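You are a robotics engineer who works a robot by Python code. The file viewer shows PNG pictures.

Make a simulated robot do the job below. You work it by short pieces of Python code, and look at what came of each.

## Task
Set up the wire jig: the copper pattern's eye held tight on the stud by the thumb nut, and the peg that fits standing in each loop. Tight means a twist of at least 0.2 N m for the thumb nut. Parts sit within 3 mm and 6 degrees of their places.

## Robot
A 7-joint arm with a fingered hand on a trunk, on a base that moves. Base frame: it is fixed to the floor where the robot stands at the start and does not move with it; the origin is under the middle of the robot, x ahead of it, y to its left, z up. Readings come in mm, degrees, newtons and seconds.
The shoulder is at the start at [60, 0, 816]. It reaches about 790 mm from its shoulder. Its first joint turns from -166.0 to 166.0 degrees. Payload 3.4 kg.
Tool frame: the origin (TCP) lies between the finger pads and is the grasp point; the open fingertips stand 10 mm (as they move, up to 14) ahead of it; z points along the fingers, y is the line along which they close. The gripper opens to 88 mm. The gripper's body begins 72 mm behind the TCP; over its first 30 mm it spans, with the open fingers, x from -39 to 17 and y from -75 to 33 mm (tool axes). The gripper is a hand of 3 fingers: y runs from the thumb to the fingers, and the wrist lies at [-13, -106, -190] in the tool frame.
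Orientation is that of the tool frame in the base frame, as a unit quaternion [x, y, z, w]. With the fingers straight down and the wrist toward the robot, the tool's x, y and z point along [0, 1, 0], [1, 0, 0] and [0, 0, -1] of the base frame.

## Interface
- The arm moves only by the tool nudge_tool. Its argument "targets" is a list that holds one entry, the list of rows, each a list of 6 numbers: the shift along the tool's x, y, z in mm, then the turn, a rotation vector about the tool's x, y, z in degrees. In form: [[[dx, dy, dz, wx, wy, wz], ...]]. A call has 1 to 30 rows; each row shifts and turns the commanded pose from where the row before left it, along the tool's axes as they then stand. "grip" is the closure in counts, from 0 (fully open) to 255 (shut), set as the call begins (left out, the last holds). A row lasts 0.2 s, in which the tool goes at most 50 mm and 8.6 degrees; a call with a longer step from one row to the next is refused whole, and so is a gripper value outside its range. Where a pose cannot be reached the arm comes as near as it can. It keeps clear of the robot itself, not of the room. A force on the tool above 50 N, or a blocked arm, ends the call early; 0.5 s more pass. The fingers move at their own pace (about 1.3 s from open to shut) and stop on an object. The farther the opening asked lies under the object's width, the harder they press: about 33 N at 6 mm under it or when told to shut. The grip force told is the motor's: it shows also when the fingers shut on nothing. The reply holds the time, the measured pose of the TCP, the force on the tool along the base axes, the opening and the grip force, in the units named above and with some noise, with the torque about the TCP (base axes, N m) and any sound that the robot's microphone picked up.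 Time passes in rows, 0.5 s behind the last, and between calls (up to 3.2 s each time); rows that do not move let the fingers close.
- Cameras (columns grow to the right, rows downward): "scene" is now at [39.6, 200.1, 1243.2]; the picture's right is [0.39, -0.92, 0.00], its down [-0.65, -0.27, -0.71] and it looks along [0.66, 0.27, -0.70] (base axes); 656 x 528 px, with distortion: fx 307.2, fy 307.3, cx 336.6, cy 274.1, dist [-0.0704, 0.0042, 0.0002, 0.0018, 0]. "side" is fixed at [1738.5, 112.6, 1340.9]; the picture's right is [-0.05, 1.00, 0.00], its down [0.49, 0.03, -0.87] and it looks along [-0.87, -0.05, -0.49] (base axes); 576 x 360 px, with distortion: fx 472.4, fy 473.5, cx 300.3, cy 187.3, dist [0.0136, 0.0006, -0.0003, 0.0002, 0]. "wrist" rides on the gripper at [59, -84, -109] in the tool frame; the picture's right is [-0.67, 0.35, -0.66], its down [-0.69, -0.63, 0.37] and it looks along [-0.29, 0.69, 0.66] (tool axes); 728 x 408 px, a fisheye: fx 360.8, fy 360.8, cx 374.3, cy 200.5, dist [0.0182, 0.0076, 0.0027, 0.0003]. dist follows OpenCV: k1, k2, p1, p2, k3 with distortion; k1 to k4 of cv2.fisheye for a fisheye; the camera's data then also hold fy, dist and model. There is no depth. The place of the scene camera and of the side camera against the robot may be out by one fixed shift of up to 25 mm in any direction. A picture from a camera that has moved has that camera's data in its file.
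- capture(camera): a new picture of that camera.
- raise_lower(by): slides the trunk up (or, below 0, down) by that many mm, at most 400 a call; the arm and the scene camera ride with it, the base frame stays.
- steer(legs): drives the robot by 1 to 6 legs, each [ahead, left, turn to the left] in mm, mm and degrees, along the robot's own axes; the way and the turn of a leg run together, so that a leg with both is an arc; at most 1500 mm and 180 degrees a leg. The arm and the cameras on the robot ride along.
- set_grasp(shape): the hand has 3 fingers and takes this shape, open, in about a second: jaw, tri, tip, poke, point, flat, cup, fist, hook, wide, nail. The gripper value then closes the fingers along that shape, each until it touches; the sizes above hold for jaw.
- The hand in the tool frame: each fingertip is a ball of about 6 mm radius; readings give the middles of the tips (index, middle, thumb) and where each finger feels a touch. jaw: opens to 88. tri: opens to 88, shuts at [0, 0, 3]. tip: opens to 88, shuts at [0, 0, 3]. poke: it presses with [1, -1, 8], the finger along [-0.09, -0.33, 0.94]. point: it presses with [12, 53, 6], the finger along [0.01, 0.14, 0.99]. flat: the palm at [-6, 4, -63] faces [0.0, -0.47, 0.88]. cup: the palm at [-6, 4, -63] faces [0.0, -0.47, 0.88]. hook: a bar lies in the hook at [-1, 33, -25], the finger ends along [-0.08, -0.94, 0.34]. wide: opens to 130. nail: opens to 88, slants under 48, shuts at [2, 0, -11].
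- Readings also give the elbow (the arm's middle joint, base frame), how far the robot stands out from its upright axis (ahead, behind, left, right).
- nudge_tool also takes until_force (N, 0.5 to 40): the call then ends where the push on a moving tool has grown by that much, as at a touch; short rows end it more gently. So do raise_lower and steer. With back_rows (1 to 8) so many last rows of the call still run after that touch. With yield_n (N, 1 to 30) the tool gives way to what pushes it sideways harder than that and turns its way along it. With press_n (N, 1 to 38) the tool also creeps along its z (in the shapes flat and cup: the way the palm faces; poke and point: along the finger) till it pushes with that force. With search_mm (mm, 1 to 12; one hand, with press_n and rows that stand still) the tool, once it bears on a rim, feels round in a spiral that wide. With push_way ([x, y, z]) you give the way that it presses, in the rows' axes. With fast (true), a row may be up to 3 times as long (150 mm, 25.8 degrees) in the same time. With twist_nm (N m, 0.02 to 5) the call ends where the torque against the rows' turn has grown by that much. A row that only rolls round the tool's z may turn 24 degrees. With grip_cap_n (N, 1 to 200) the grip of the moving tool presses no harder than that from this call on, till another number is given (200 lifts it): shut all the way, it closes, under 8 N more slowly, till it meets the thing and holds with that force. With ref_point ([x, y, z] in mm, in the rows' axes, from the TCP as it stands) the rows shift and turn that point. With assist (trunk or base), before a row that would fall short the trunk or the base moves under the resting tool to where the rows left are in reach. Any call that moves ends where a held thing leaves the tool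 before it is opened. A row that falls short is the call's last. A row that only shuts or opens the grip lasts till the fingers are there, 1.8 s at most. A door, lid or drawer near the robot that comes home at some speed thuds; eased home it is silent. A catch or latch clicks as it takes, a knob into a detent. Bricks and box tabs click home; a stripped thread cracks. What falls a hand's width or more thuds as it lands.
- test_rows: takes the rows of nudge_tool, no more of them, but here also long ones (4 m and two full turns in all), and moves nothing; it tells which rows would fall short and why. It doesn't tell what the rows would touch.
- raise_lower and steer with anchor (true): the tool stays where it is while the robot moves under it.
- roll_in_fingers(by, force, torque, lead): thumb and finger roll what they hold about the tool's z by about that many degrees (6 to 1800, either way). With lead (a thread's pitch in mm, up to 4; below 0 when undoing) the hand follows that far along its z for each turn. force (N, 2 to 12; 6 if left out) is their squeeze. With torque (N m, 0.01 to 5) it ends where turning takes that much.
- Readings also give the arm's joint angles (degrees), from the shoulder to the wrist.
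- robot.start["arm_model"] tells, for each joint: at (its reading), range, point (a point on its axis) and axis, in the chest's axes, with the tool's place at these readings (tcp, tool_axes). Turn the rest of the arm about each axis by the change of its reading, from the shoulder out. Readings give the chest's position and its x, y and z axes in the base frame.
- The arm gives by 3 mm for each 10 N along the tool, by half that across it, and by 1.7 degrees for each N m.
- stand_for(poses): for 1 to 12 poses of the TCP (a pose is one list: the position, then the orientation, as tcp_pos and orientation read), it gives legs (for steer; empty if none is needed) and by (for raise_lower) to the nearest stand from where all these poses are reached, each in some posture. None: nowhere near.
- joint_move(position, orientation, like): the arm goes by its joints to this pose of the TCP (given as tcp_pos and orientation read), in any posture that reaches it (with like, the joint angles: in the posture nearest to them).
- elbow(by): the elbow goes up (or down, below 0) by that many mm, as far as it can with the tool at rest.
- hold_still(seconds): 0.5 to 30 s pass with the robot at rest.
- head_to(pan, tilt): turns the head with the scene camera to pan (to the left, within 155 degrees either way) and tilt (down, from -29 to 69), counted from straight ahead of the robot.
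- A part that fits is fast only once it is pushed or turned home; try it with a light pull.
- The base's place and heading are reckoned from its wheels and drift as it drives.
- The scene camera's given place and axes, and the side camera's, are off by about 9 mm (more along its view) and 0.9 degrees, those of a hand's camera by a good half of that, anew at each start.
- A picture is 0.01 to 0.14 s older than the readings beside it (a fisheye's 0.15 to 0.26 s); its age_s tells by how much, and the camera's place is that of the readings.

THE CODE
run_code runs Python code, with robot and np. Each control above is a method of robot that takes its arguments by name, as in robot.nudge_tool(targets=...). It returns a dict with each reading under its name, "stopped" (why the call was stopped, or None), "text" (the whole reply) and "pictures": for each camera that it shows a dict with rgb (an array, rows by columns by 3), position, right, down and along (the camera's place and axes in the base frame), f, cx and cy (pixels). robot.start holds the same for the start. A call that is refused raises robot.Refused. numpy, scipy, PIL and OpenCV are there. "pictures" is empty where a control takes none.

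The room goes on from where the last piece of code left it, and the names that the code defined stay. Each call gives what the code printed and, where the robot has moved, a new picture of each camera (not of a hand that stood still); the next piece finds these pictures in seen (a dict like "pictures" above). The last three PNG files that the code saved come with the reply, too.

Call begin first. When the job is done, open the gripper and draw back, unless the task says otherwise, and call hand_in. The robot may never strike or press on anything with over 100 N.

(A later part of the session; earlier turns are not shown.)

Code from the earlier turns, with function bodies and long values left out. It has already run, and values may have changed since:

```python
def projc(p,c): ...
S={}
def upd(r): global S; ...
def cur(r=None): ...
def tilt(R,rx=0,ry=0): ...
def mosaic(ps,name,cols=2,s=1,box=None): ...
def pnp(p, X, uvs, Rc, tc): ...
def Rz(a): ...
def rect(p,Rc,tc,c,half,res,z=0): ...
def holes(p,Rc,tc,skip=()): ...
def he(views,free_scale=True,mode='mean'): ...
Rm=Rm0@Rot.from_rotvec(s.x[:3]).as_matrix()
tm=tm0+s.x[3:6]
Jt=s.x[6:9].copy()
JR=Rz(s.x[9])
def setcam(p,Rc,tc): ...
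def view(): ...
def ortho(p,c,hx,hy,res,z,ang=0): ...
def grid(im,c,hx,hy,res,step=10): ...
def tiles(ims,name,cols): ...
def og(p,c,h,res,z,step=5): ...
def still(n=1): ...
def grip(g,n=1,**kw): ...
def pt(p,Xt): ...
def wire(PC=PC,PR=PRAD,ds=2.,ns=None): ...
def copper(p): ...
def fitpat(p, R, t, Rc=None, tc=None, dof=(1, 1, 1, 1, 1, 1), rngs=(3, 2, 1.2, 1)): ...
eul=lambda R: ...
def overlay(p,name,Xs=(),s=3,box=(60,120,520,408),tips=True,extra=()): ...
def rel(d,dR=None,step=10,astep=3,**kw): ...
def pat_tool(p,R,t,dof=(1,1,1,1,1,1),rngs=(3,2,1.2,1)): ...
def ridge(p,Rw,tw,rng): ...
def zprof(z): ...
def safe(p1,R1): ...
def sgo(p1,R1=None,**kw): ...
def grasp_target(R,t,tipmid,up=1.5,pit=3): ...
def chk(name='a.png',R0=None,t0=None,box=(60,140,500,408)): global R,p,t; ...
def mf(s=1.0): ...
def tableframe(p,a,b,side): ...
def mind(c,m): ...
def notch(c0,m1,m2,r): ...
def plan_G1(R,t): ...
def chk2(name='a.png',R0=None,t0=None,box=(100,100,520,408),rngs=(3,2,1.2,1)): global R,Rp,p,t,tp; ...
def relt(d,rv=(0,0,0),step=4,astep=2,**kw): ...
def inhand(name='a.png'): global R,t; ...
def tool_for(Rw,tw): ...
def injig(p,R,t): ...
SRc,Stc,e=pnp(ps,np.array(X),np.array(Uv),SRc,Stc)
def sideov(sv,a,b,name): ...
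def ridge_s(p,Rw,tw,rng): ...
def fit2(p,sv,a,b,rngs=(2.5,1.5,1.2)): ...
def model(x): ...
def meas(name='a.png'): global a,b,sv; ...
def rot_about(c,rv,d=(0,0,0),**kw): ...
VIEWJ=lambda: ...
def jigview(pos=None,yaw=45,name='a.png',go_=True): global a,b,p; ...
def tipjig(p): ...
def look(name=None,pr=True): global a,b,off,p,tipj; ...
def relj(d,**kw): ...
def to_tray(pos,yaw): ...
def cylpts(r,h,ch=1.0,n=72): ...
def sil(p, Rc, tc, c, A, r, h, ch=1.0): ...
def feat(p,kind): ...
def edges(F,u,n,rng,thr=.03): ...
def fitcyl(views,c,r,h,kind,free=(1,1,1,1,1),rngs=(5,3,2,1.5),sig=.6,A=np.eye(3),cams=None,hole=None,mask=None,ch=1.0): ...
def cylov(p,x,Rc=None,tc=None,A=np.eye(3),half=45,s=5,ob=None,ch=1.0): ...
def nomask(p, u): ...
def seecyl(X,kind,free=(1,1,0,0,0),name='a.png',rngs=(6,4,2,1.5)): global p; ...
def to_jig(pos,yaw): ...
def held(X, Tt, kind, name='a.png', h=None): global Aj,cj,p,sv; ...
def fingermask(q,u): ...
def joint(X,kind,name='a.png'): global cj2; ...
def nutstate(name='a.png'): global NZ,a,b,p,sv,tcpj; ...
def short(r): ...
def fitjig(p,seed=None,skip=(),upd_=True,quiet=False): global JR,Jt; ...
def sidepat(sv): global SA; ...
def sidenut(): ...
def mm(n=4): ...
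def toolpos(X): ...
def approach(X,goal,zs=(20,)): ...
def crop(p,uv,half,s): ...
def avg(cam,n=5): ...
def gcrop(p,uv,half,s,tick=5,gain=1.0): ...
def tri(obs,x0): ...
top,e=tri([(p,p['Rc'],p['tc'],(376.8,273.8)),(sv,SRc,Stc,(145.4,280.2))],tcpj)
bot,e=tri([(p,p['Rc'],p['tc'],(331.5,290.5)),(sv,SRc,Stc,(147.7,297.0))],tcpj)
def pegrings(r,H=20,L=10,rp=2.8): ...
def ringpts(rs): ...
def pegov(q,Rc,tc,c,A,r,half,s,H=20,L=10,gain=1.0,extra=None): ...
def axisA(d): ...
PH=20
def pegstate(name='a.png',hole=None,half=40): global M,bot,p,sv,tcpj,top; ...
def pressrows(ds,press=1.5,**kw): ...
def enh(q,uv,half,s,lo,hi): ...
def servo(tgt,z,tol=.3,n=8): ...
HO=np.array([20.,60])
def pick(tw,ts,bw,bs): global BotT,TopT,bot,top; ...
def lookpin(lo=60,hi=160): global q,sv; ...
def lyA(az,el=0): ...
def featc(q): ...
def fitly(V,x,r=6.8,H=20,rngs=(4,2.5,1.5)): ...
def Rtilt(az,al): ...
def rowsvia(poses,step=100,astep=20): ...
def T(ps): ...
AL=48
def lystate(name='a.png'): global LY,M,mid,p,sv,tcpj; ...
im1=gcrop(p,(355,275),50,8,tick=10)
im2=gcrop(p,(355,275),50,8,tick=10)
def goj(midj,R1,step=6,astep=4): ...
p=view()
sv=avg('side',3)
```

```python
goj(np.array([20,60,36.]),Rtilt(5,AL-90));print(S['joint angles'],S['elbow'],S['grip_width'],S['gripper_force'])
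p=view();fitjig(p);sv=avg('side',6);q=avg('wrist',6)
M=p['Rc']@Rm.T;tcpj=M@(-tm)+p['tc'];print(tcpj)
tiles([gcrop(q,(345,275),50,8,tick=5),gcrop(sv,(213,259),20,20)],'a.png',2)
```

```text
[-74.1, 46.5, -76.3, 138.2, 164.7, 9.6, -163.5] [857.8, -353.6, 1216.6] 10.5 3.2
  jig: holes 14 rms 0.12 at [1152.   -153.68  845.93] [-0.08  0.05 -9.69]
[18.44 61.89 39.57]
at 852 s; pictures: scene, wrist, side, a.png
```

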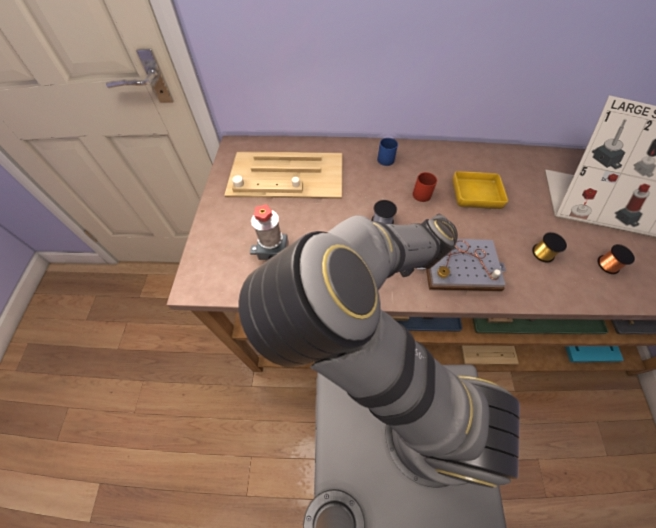

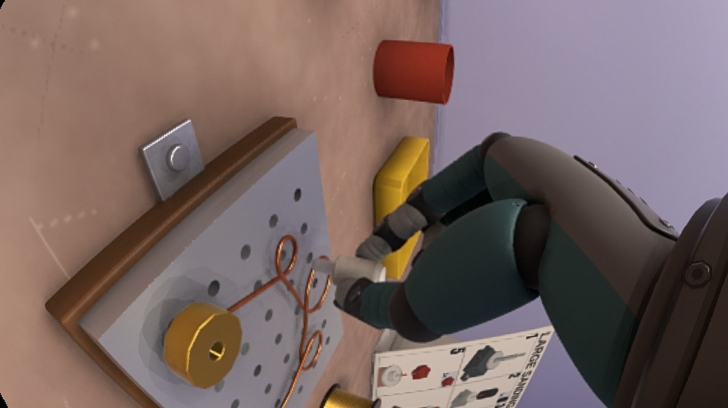

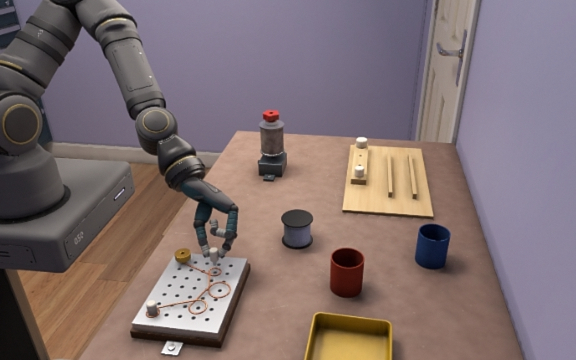

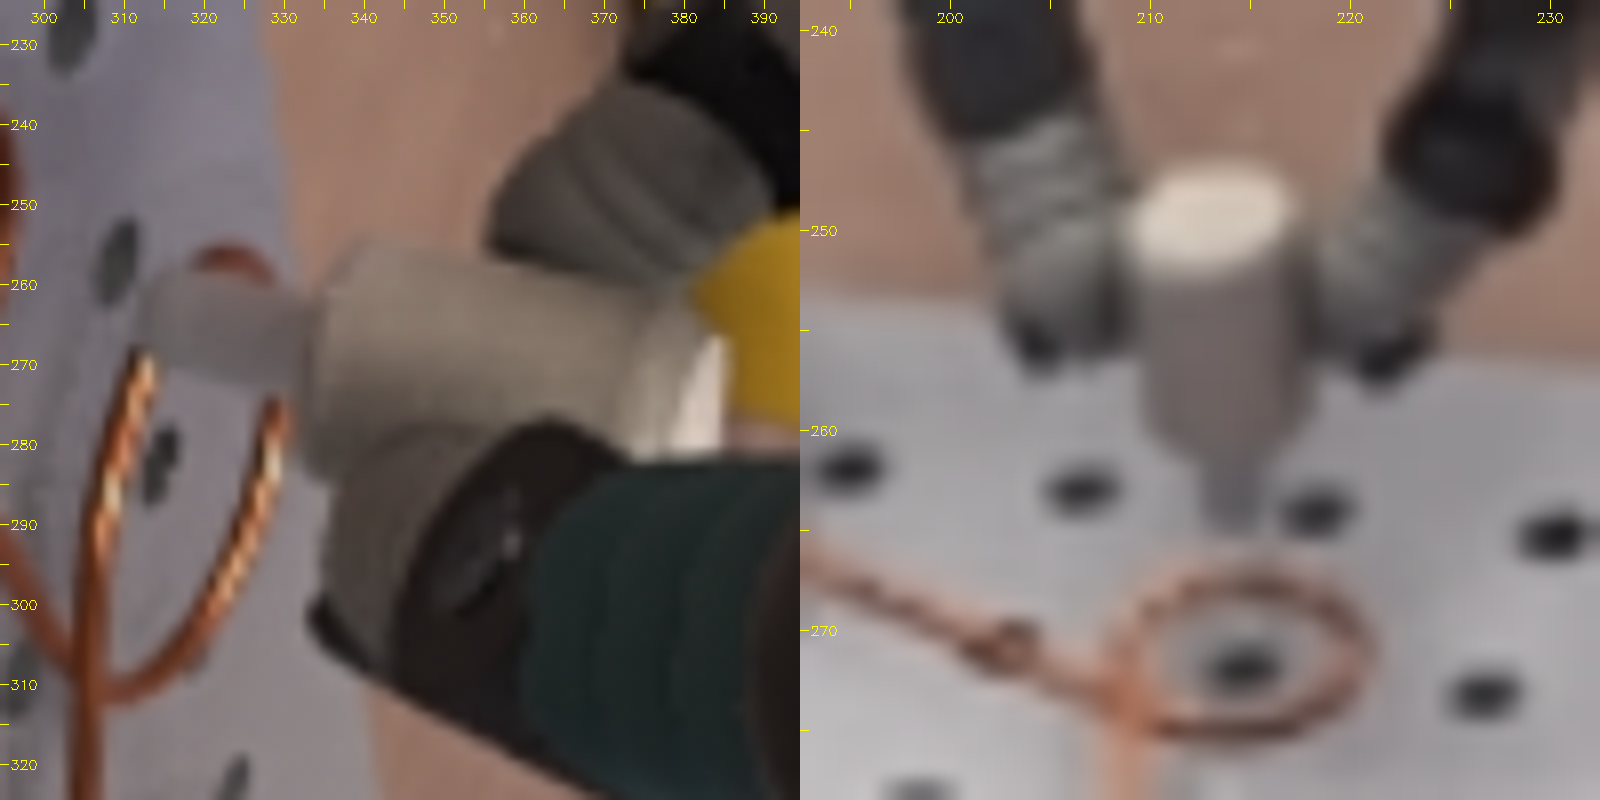

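```python
PL=10.3;PR=6.9
pick((381.6,278.5),(213.0,249.3),(313.6,263.8),(214.1,264.5))
pegstate(hole=HO,half=50)
p0,R0=cur();print(T([(p0+JR@(np.r_[HO,-11]-bot),R0)]))
```

```text
top [20.7  63.16 46.21] [-0.16  0.24  0.91 -0.51] in tool [-6.21  1.04 -3.35]
bot [20.82 61.13 15.6 ] [-0.05  0.08  0.32 -0.14] in tool [14.33 -0.93 19.35] [  0.12  -2.04 -30.61]
  tcp [18.34 61.86 39.61] top [20.6  63.14 46.25] pin end [20.72 61.09 15.64] holes 14 F [0.2, -0.2, -0.11] w 12.7 gf 3.1 [[0.7, 7.6, 3.2], None, [1.1, -7.5, 3.4]]
every row is in reach
at 853 s; pictures: scene, wrist, side, a.png
```

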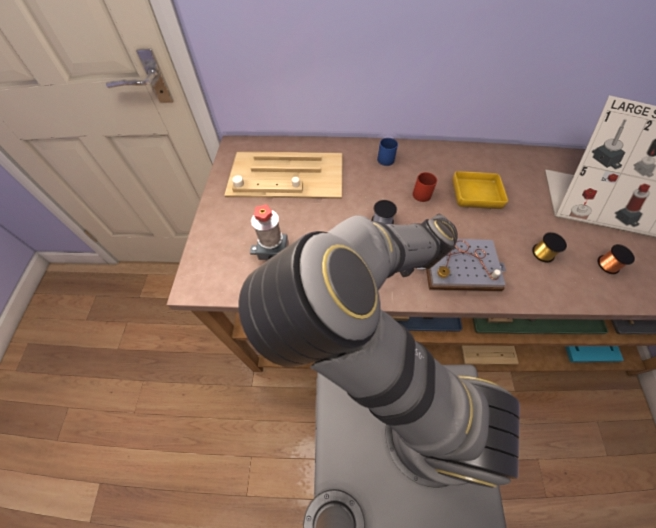

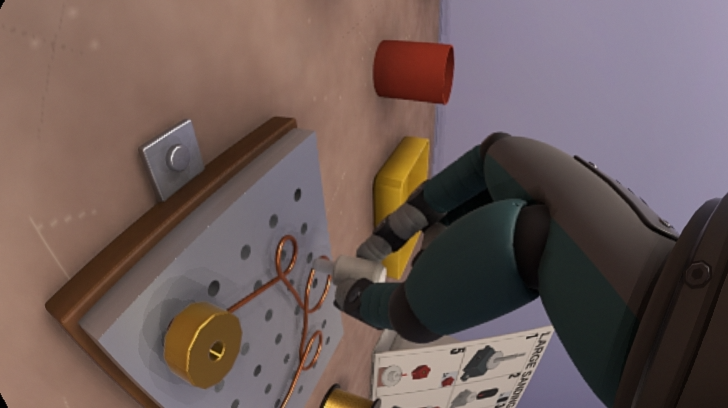

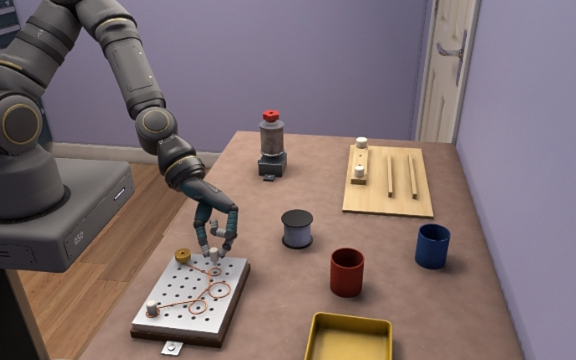

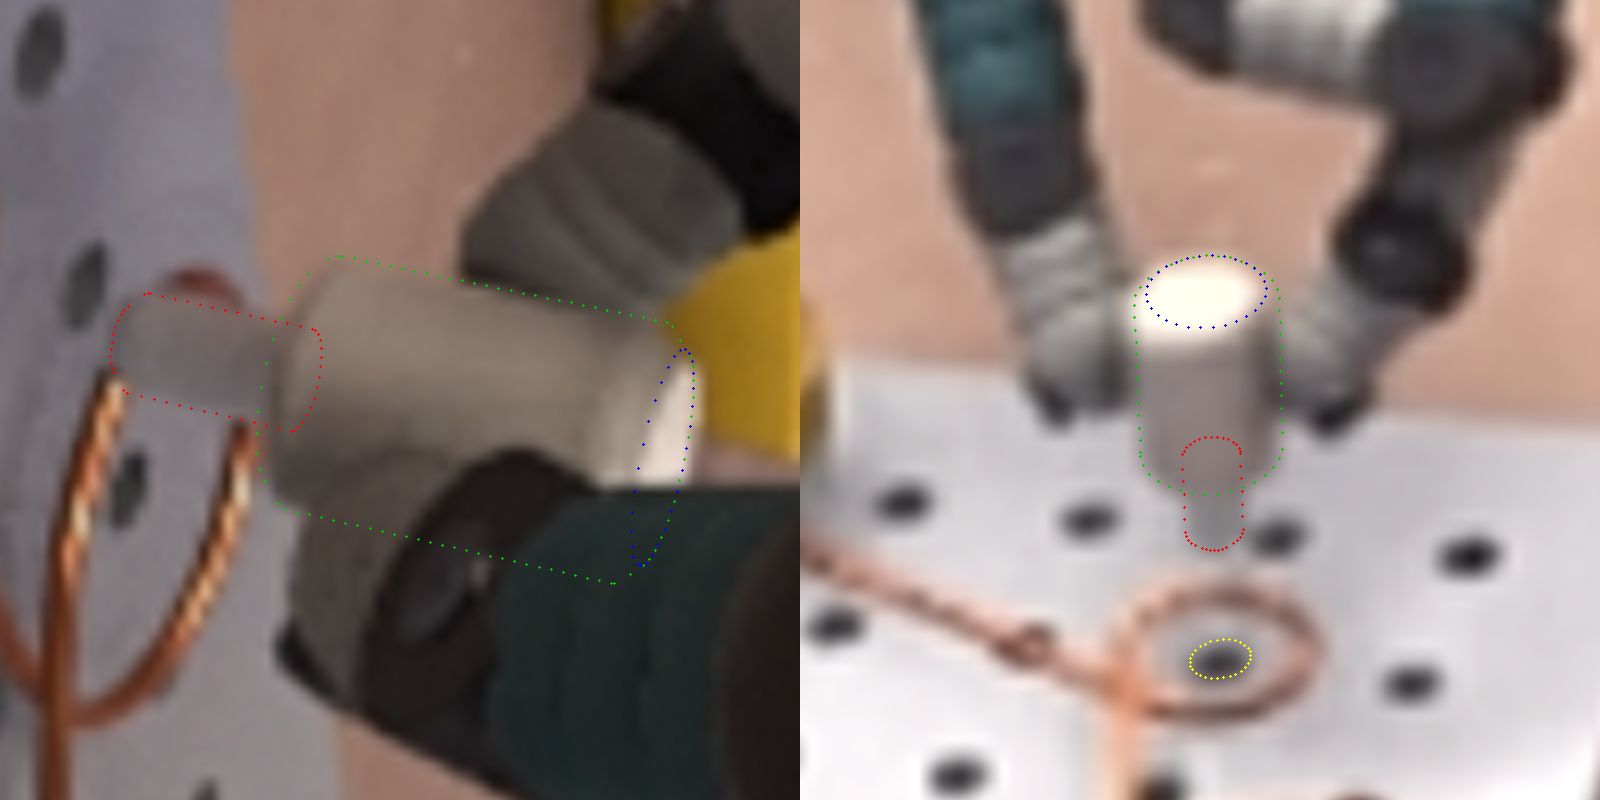

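```python
cb=cur()[0]+JR@(bot-tcpj)
rot_about(cb,JR@[2.8,0,0],JR@(np.r_[HO,8]-bot),step=2,astep=1);pegstate(None)
relj(np.r_[HO,2.5]-bot,step=1.5);lookpin(50,160);print(S['joint angles'])
```

```text
tcp [17.91 60.48 32.49] top [20.16 61.4  39.2 ] pin end [20.32 60.95  8.52] holes 12 F [0.32, 0.52, -0.3] w 12.7 gf 2.5 [[0.5, 6.7, 2.0], None, [1.0, -7.2, 2.7]]
  tcp [17.07 59.33 25.68] top [19.33 60.25 32.39] pin end [19.46 59.86  1.71] holes 11 F [0.12, -0.07, 0.4] w 12.7 gf 2.5 [[0.9, 7.3, 2.8], None, [0.5, -7.0, 2.7]]
hole px [310.36 263.66] [214.78 271.69] pin px [[313.55 263.88]] [[214.7  270.63]] top px [[381.44 278.74]] [[213.19 255.22]]
[-76.6, 59.9, -76.3, 140.1, 153.4, 17.2, -139.8]
at 856 s; pictures: scene, wrist, side, a.png, b.png
```

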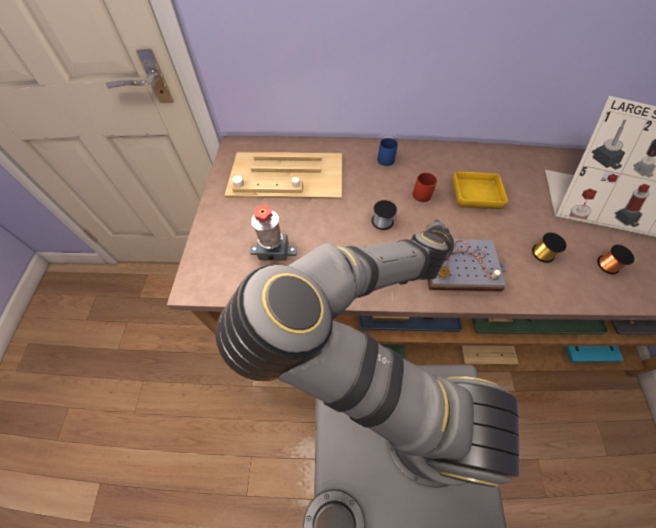

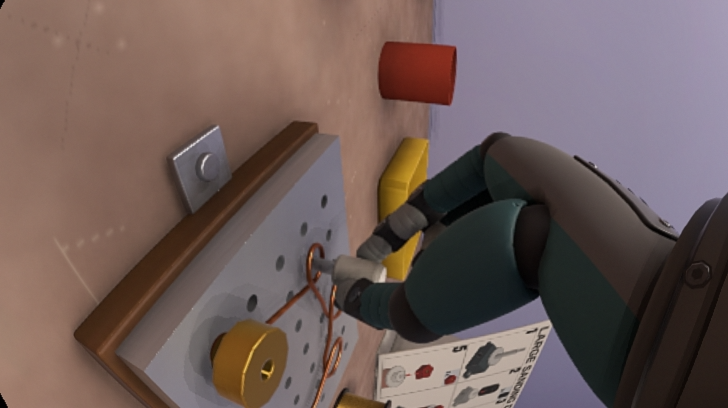

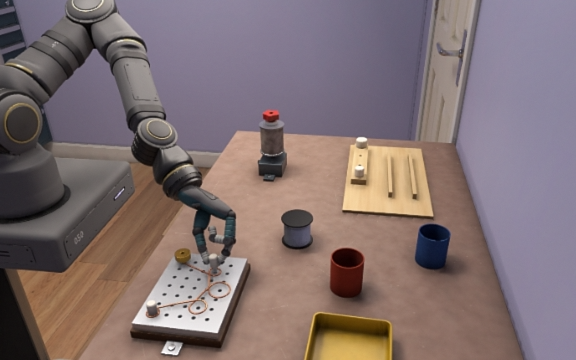

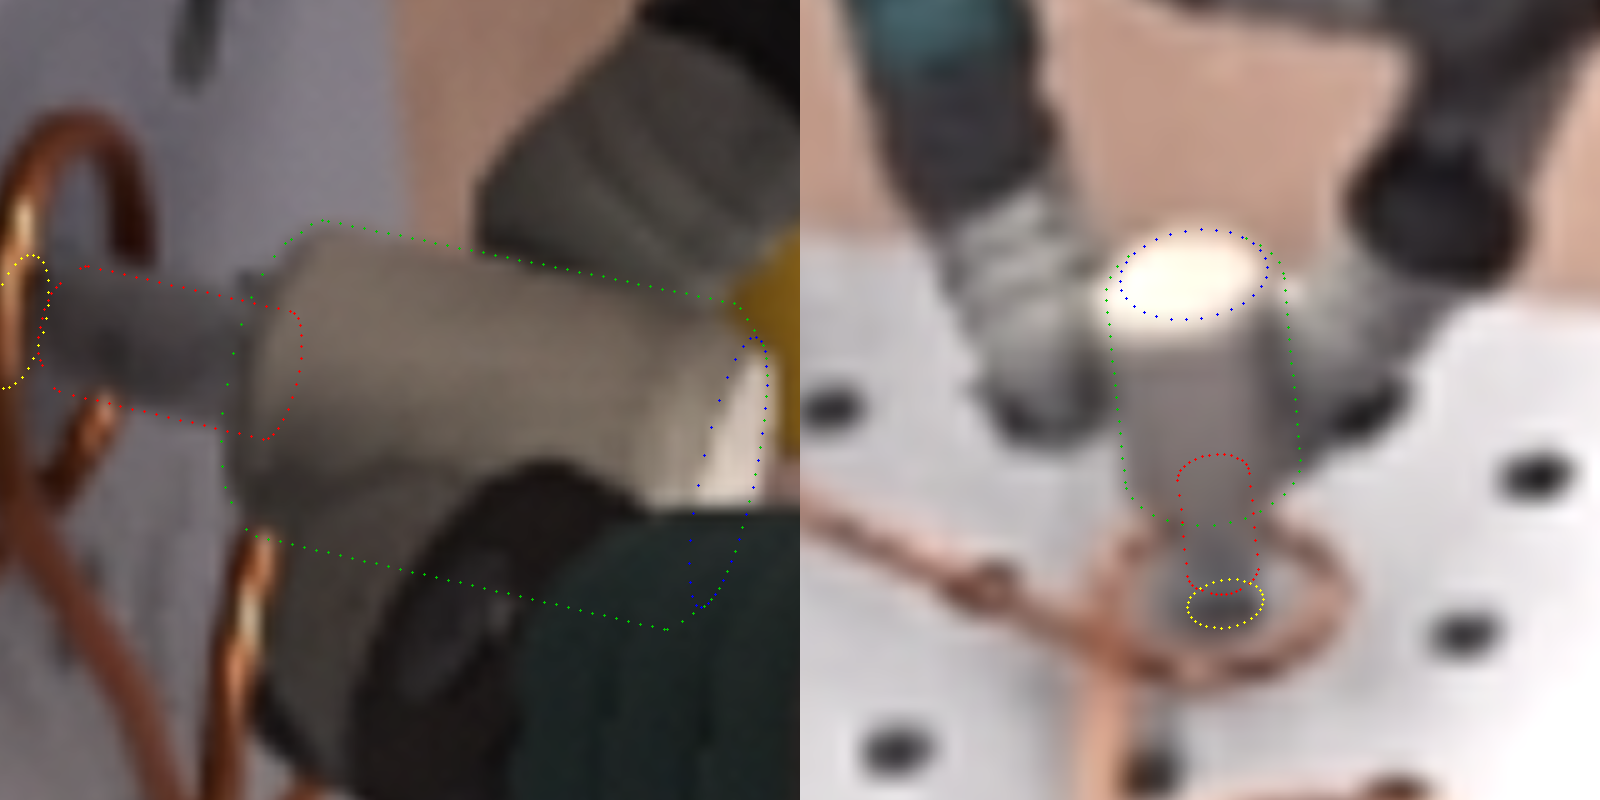

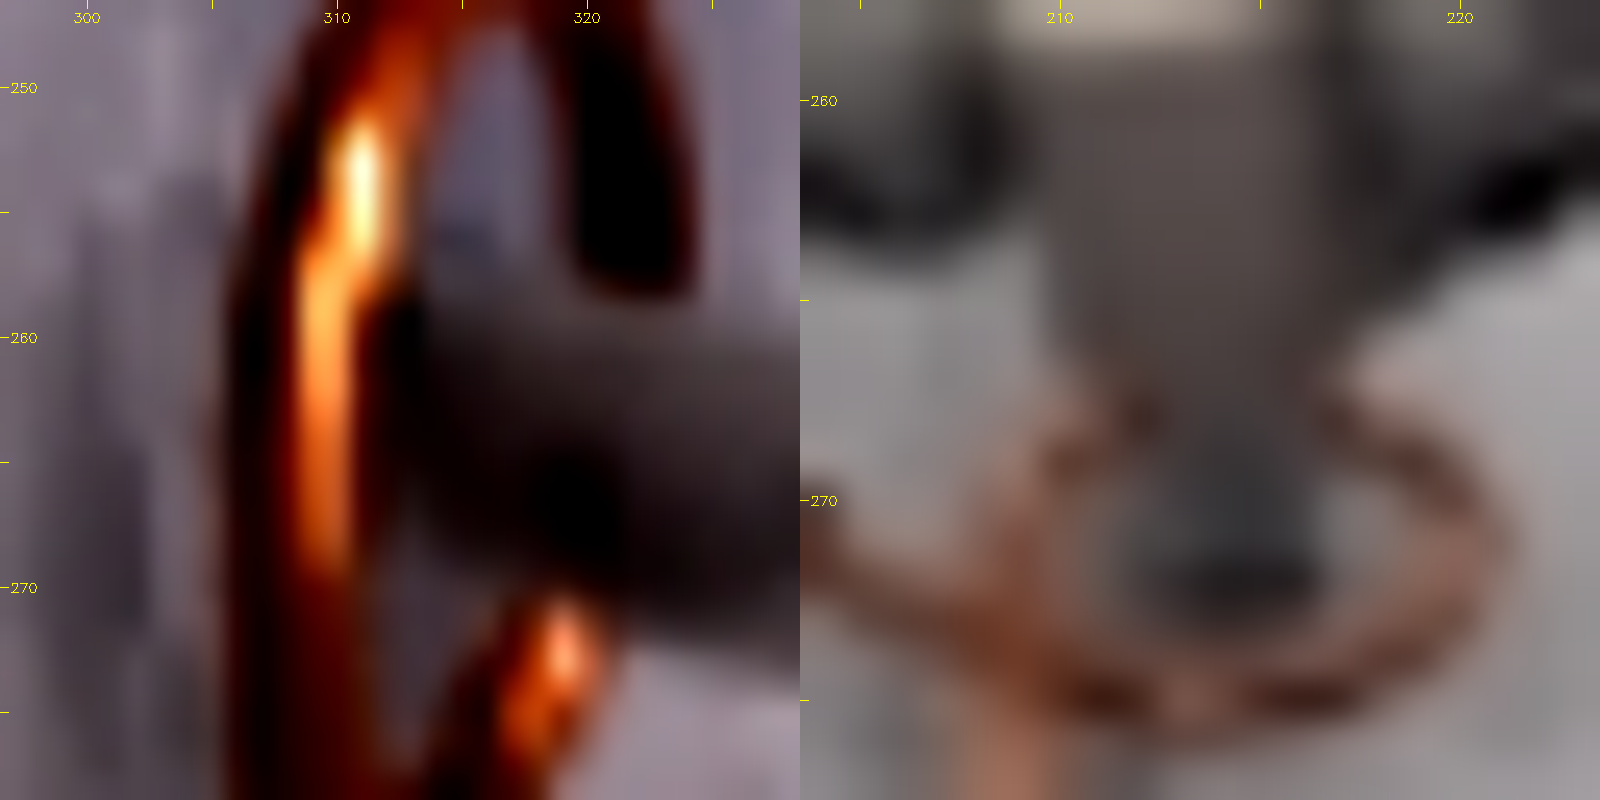

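```python
def servo(tgt,z,tol=.3,n=6):
    for k in range(n):
        e=tgt-tcpj[:2]
        if np.linalg.norm(e)<tol:break
        r=relj(np.r_[.7*e,np.clip(z-tcpj[2],-.5,.5)],step=1);pegstate(None)
        if r['stopped']:raise RuntimeError('stopped')
servo(tcpj[:2]+[.45,.3],tcpj[2],n=3)
r=relj([0,0,-5],step=.7,until_force=1.5);lookpin(50,160);print(S['joint angles'],S['elbow'])
```

```text
tcp [16.91 59.19 25.83] top [19.17 60.11 32.53] pin end [19.28 59.73  1.85] holes 10 F [-0.14, 0.46, -0.01] w 12.7 gf 3.0 [[1.7, 7.0, 2.6], None, [0.2, -7.4, 2.8]]
  tcp [17.36 59.34 25.28] top [19.62 60.27 31.98] pin end [19.74 59.8   1.31] holes 10 F [-0.06, 0.13, -0.04] w 12.7 gf 2.8 [[1.2, 6.8, 2.3], None, [0.2, -7.0, 3.2]]
  tcp [17.44 59.92 25.26] top [19.7  60.85 31.97] pin end [19.83 60.41  1.29] holes 10 F [0.28, 0.05, -0.25] w 7.4 gf 2.5 [[-0.5, 7.4, 4.4], None, [-0.8, -7.3, 3.8]]
STOPPED stopped in row 6: the force on the tool changed by as much as was asked; the commanded pose now lies on the row's line, as far along as the tool got
  tcp [18.27 60.05 23.95] top [20.52 60.97 30.66] pin end [20.69 60.55 -0.02] holes 11 F [-0.03, 0.18, 1.04] w 6.8 gf 3.1 [[0.1, 6.4, 3.9], None, [-0.1, -6.8, 2.9]]
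hole px [312.84 263.64] [214.78 271.69] pin px [[313.55 263.88]] [[214.98 272.01]] top px [[381.44 278.74]] [[213.5  256.62]]
[-77.2, 64.9, -77.1, 139.9, 146.0, 19.7, -129.0] [809.4, -344.1, 1150.1]
at 862 s; pictures: scene, wrist, side, a.png, b.png
```

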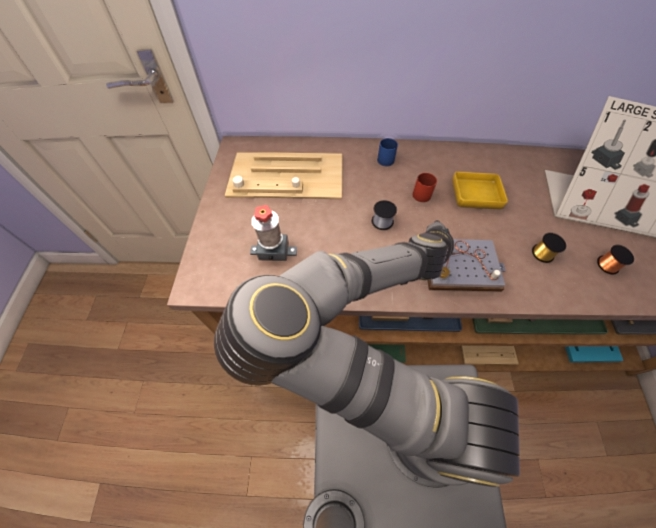

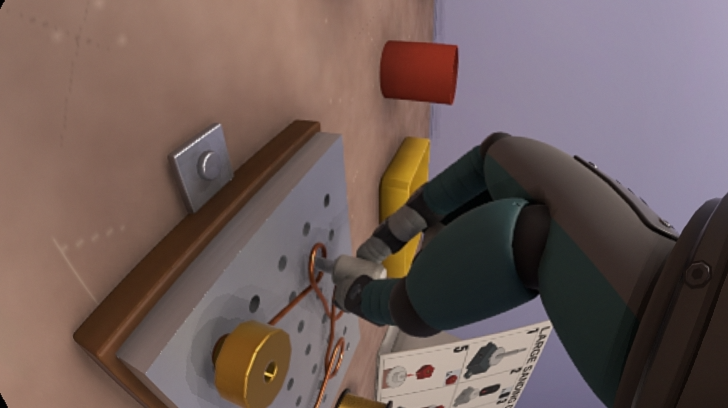

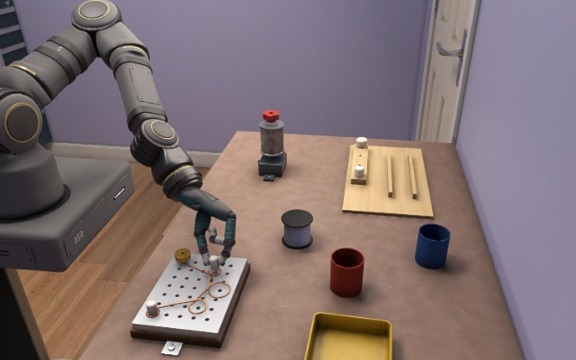

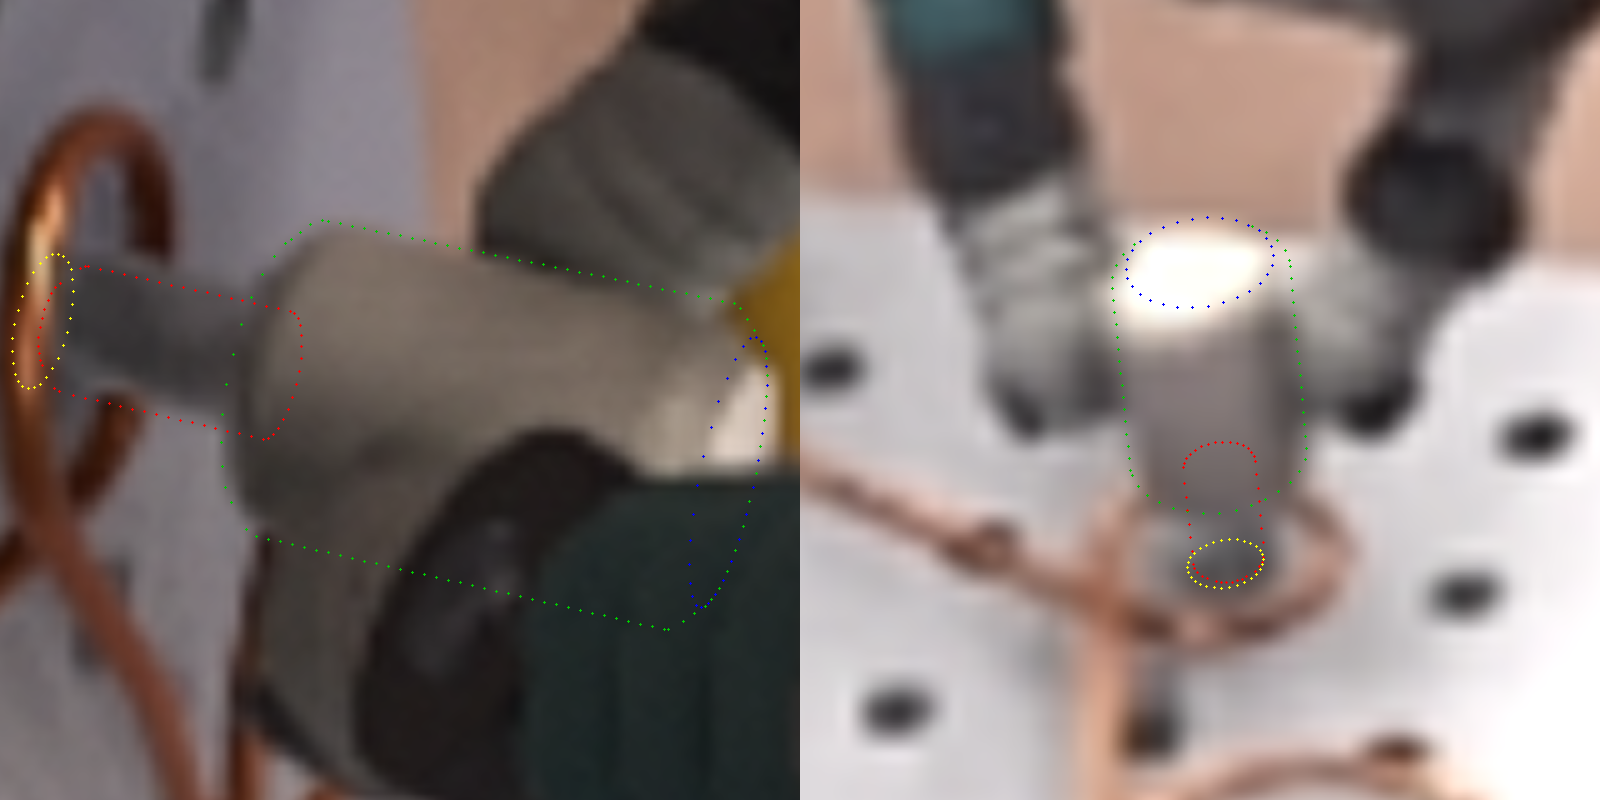

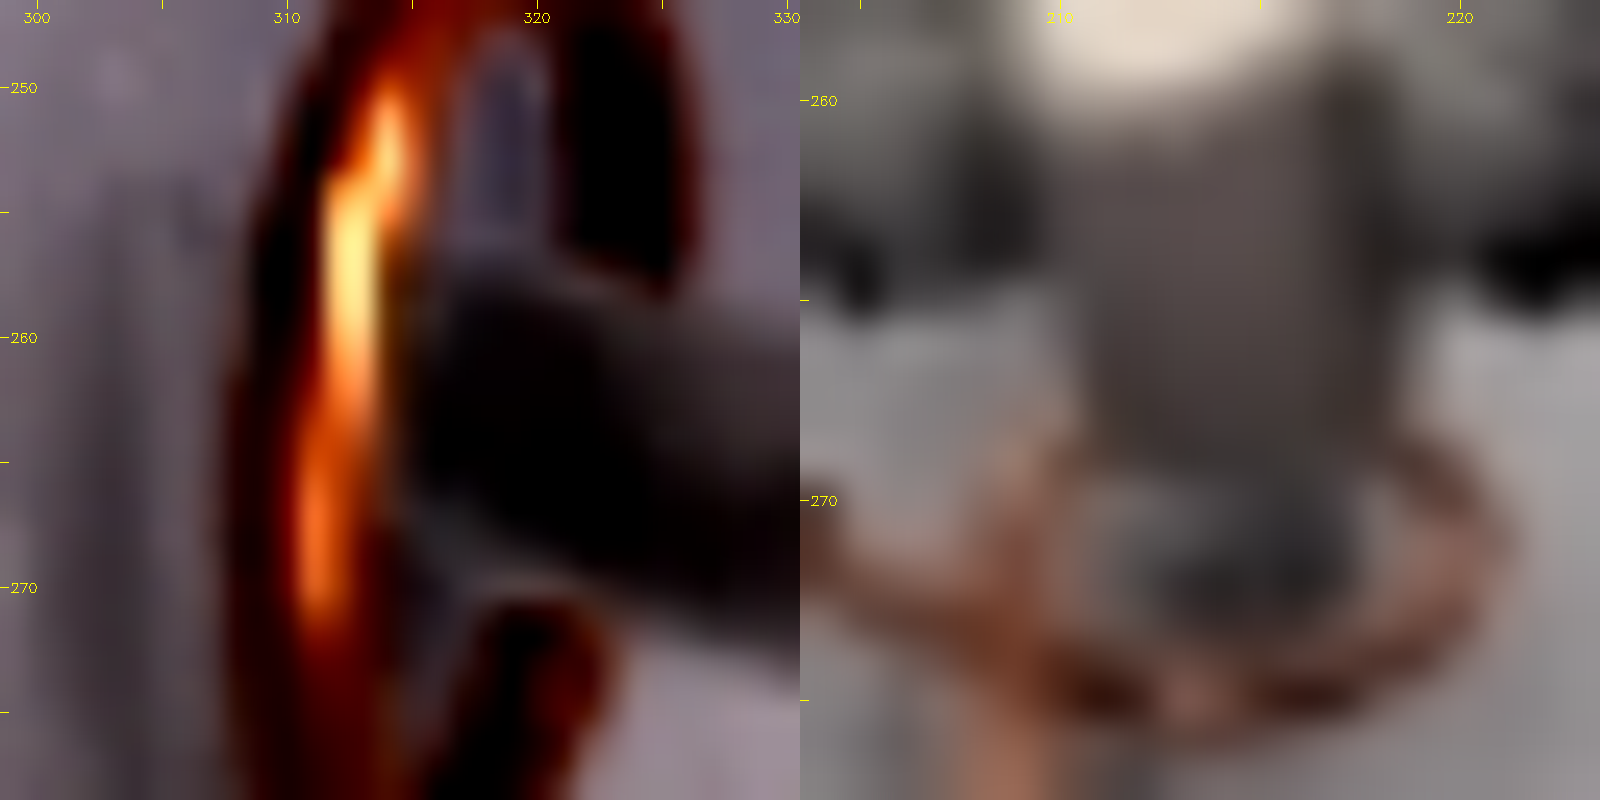

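```python
for d in ([1,0,0],[0,1,0],[0,0,1]):print(d,projc(sv,(np.r_[HO,0]+d-Stc)@SRc)[0]-projc(sv,(np.r_[HO,0]-Stc)@SRc)[0],projc(p,(np.r_[HO,0]+d-p['tc'])@p['Rc'])[0]-projc(p,(np.r_[HO,0]-p['tc'])@p['Rc'])[0])
pick((382.3,280.0),(213.0,257.4),(314.6,261.9),(215.55,271.7))
A=axisA(top-bot)
tiles([pegov(q,p['Rc'],p['tc'],top,A,PR,50,8,PH,PL,1.4,extra=np.r_[HO,0]),pegov(sv,SRc,Stc,top,A,PR,20,20,PH,PL,1.1,extra=np.r_[HO,0])],'a.png',2)
print(S['fingertips'])
```

```text
[1, 0, 0] [-0.19  0.4 ] [0.31 1.6 ]
[0, 1, 0] [0.6  0.06] [ 0.97 -1.57]
[0, 0, 1] [-0.06 -0.49] [2.07 0.51]
top [21.89 61.46 30.83] [-0.09  0.14  0.52 -0.3 ] in tool [-7.34  1.42 -2.52]
bot [20.12 61.31  0.22] [ 0.   -0.   -0.01  0.01] in tool [14.57 -0.11 18.86] [ -1.77  -0.15 -30.6 ]
[[-0.3, 10.8, 4.1], [-6.1, -2.8, -44.3], [0.3, -11.2, 3.2]]
at 862 s; pictures: a.png
```

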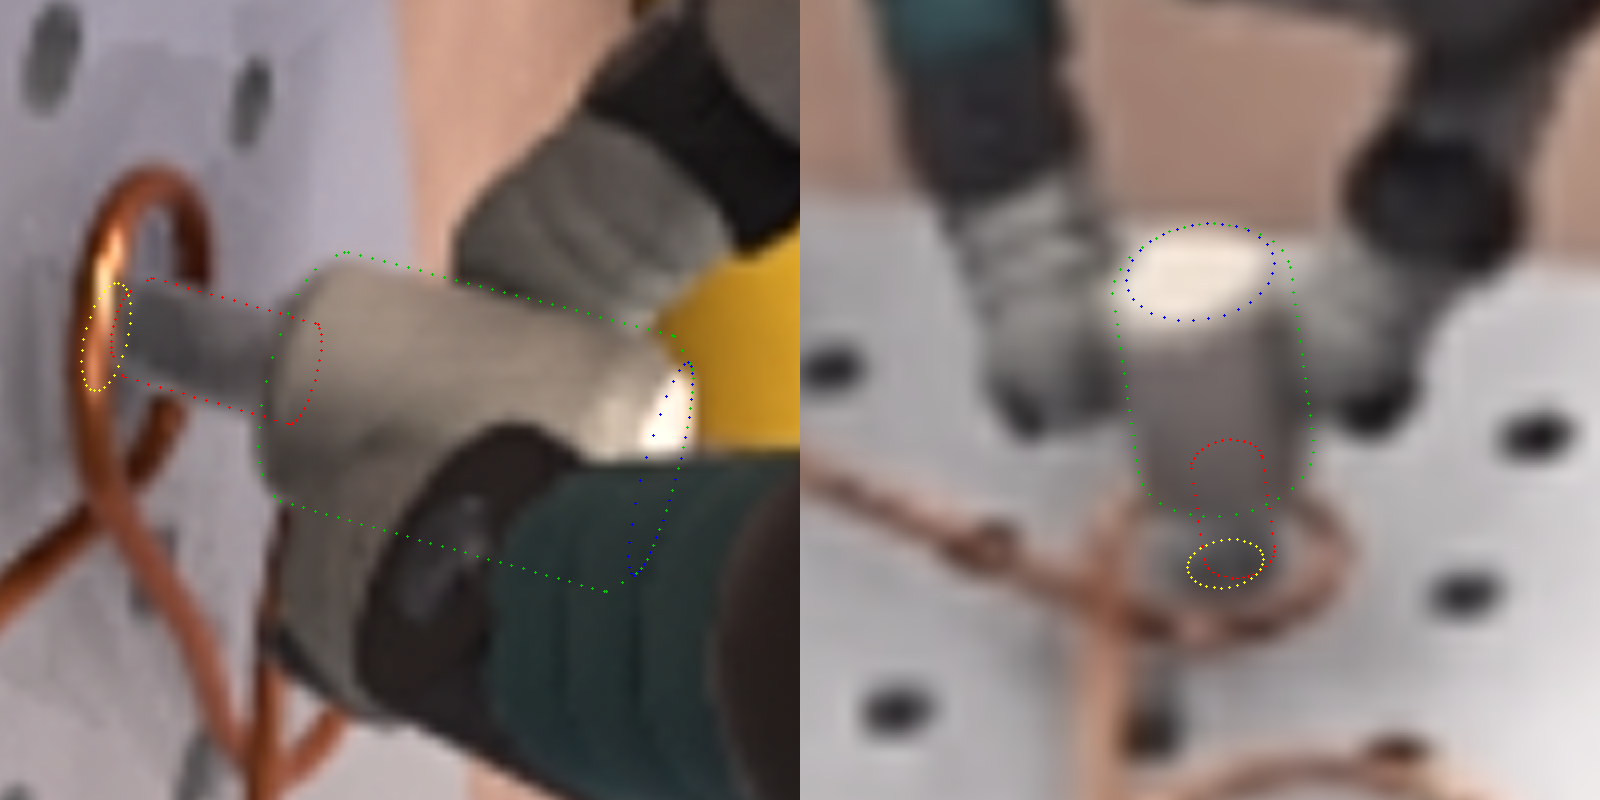

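```python
t0=tcpj.copy()
relj([-.1,-1.1,1.8],step=.8);pegstate(None)
servo(t0[:2]+[-.2,-1.3],t0[2]+1.5,tol=.35,n=3);lookpin(50,160)
```

```text
tcp [18.31 59.19 25.95] top [21.93 60.61 32.82] pin end [20.12 60.4   2.22] holes 10 F [0.12, 0.2, 0.15] w 9.6 gf 3.0 [[0.4, 7.0, 2.9], None, [0.0, -7.1, 3.2]]
  tcp [18.25 59.14 25.97] top [21.87 60.56 32.84] pin end [20.08 60.39  2.24] holes 11 F [-0.49, -0.34, -0.26] w 9.6 gf 3.0 [[0.1, 6.8, 2.7], None, [-0.3, -7.1, 3.4]]
  tcp [17.37 58.69 24.89] top [20.98 60.11 31.76] pin end [19.21 59.96  1.16] holes 11 F [-0.45, 0.02, -0.23] w 9.6 gf 3.3 [[-0.5, 6.7, 3.0], None, [-0.4, -7.1, 3.3]]
  tcp [17.39 58.73 24.88] top [21.   60.14 31.75] pin end [19.22 59.99  1.15] holes 11 F [0.52, 0.01, 0.17] w 9.6 gf 2.9 [[0.4, 7.2, 3.2], None, [0.2, -6.8, 2.2]]
  tcp [17.38 58.7  24.89] top [21.   60.12 31.76] pin end [19.21 59.97  1.16] holes 10 F [0.15, 0.34, -0.14] w 9.6 gf 3.0 [[-0.7, 7.3, 3.3], None, [0.1, -7.9, 2.7]]
hole px [312.49 262.53] [214.78 271.69] pin px [[314.6 261.9]] [[214.85 270.8 ]] top px [[382.21 280.14]] [[212.82 256.19]]
at 866 s; pictures: scene, wrist, side, a.png, b.png
```

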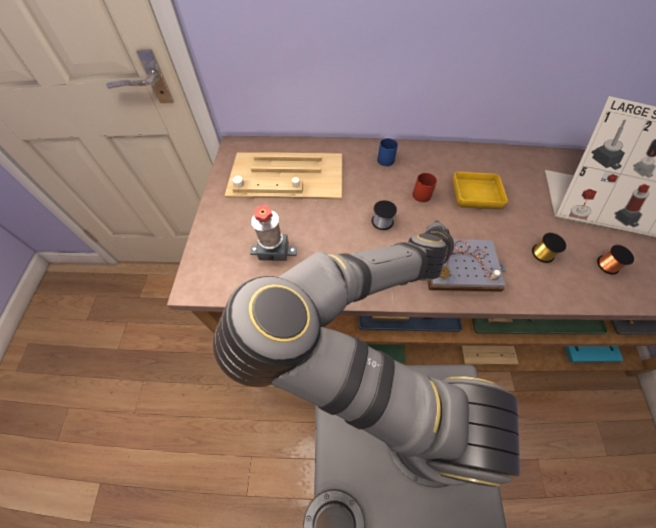

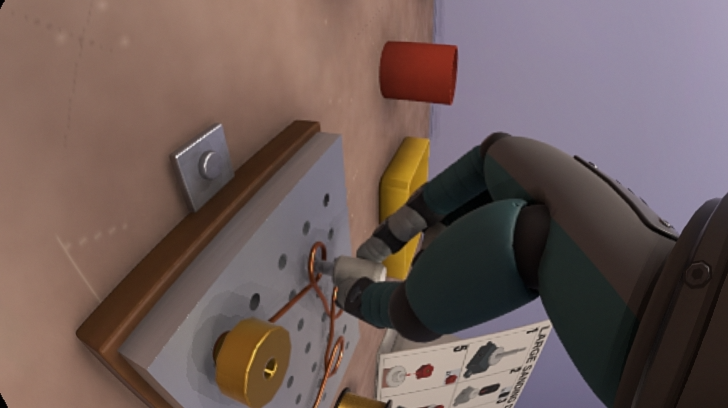

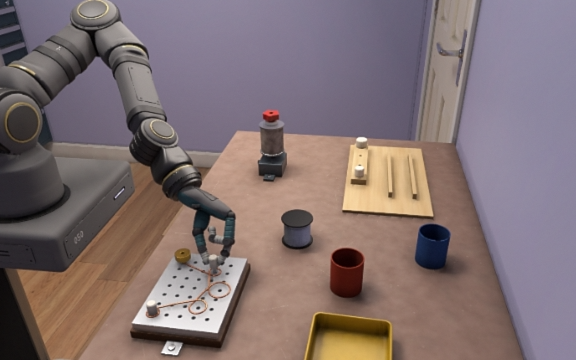

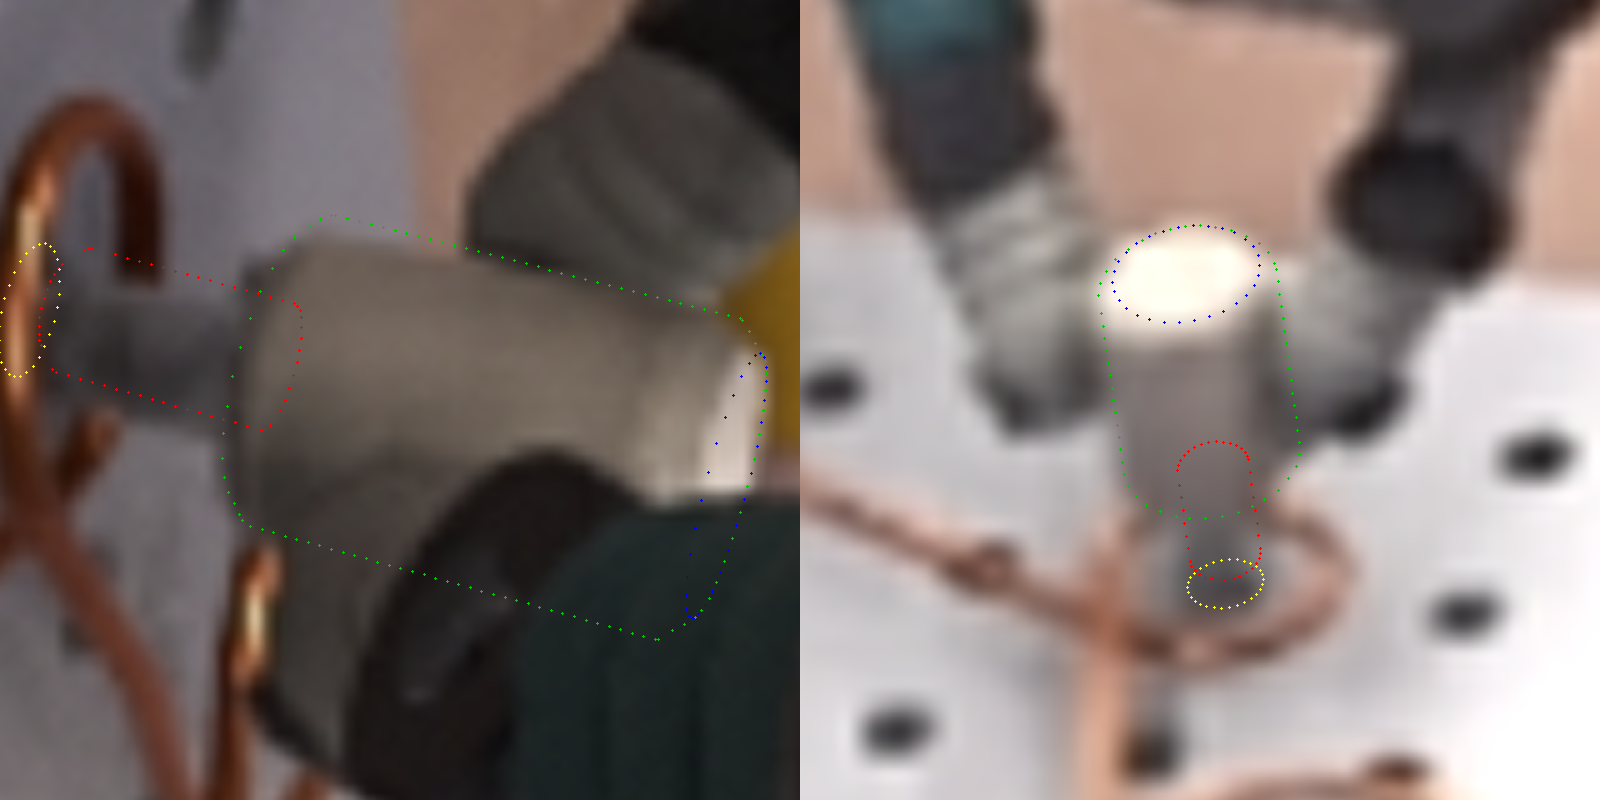

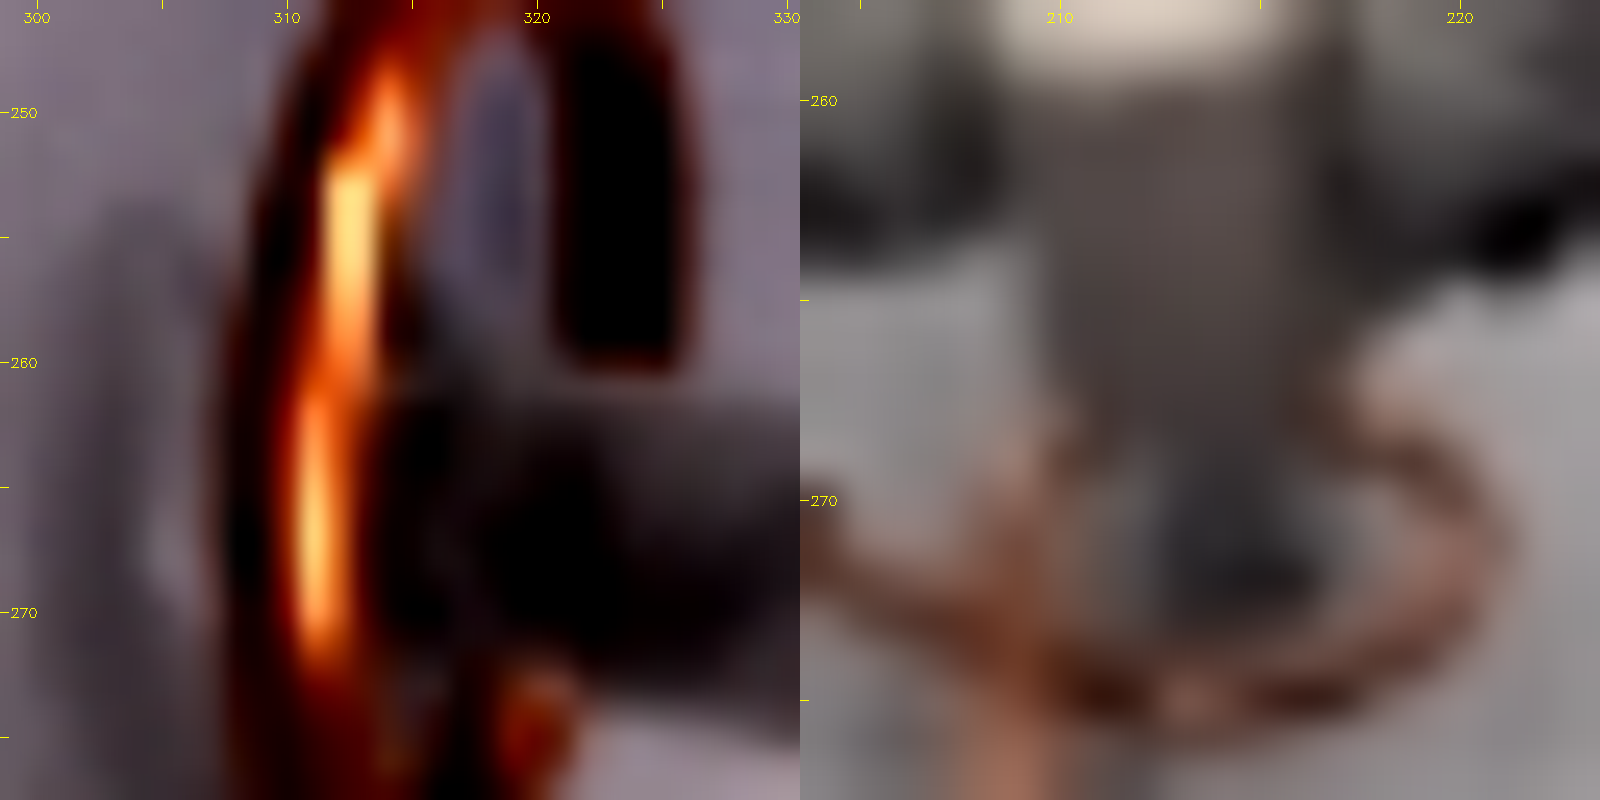

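```python
relj([0,.9,0],step=.5);lookpin(50,160)
```

```text
tcp [18.01 59.52 25.08] top [21.63 60.94 31.94] pin end [19.83 60.76  1.34] holes 10 F [-0.35, -0.31, -0.08] w 13.0 gf 3.3 [[-0.3, 7.8, 2.9], None, [-2.2, -6.7, 3.6]]
hole px [311.16 262.67] [214.78 271.69] pin px [[314.6 261.9]] [[215.2  271.01]] top px [[382.21 280.14]] [[213.19 256.39]]
at 868 s; pictures: scene, wrist, side, a.png, b.png
```

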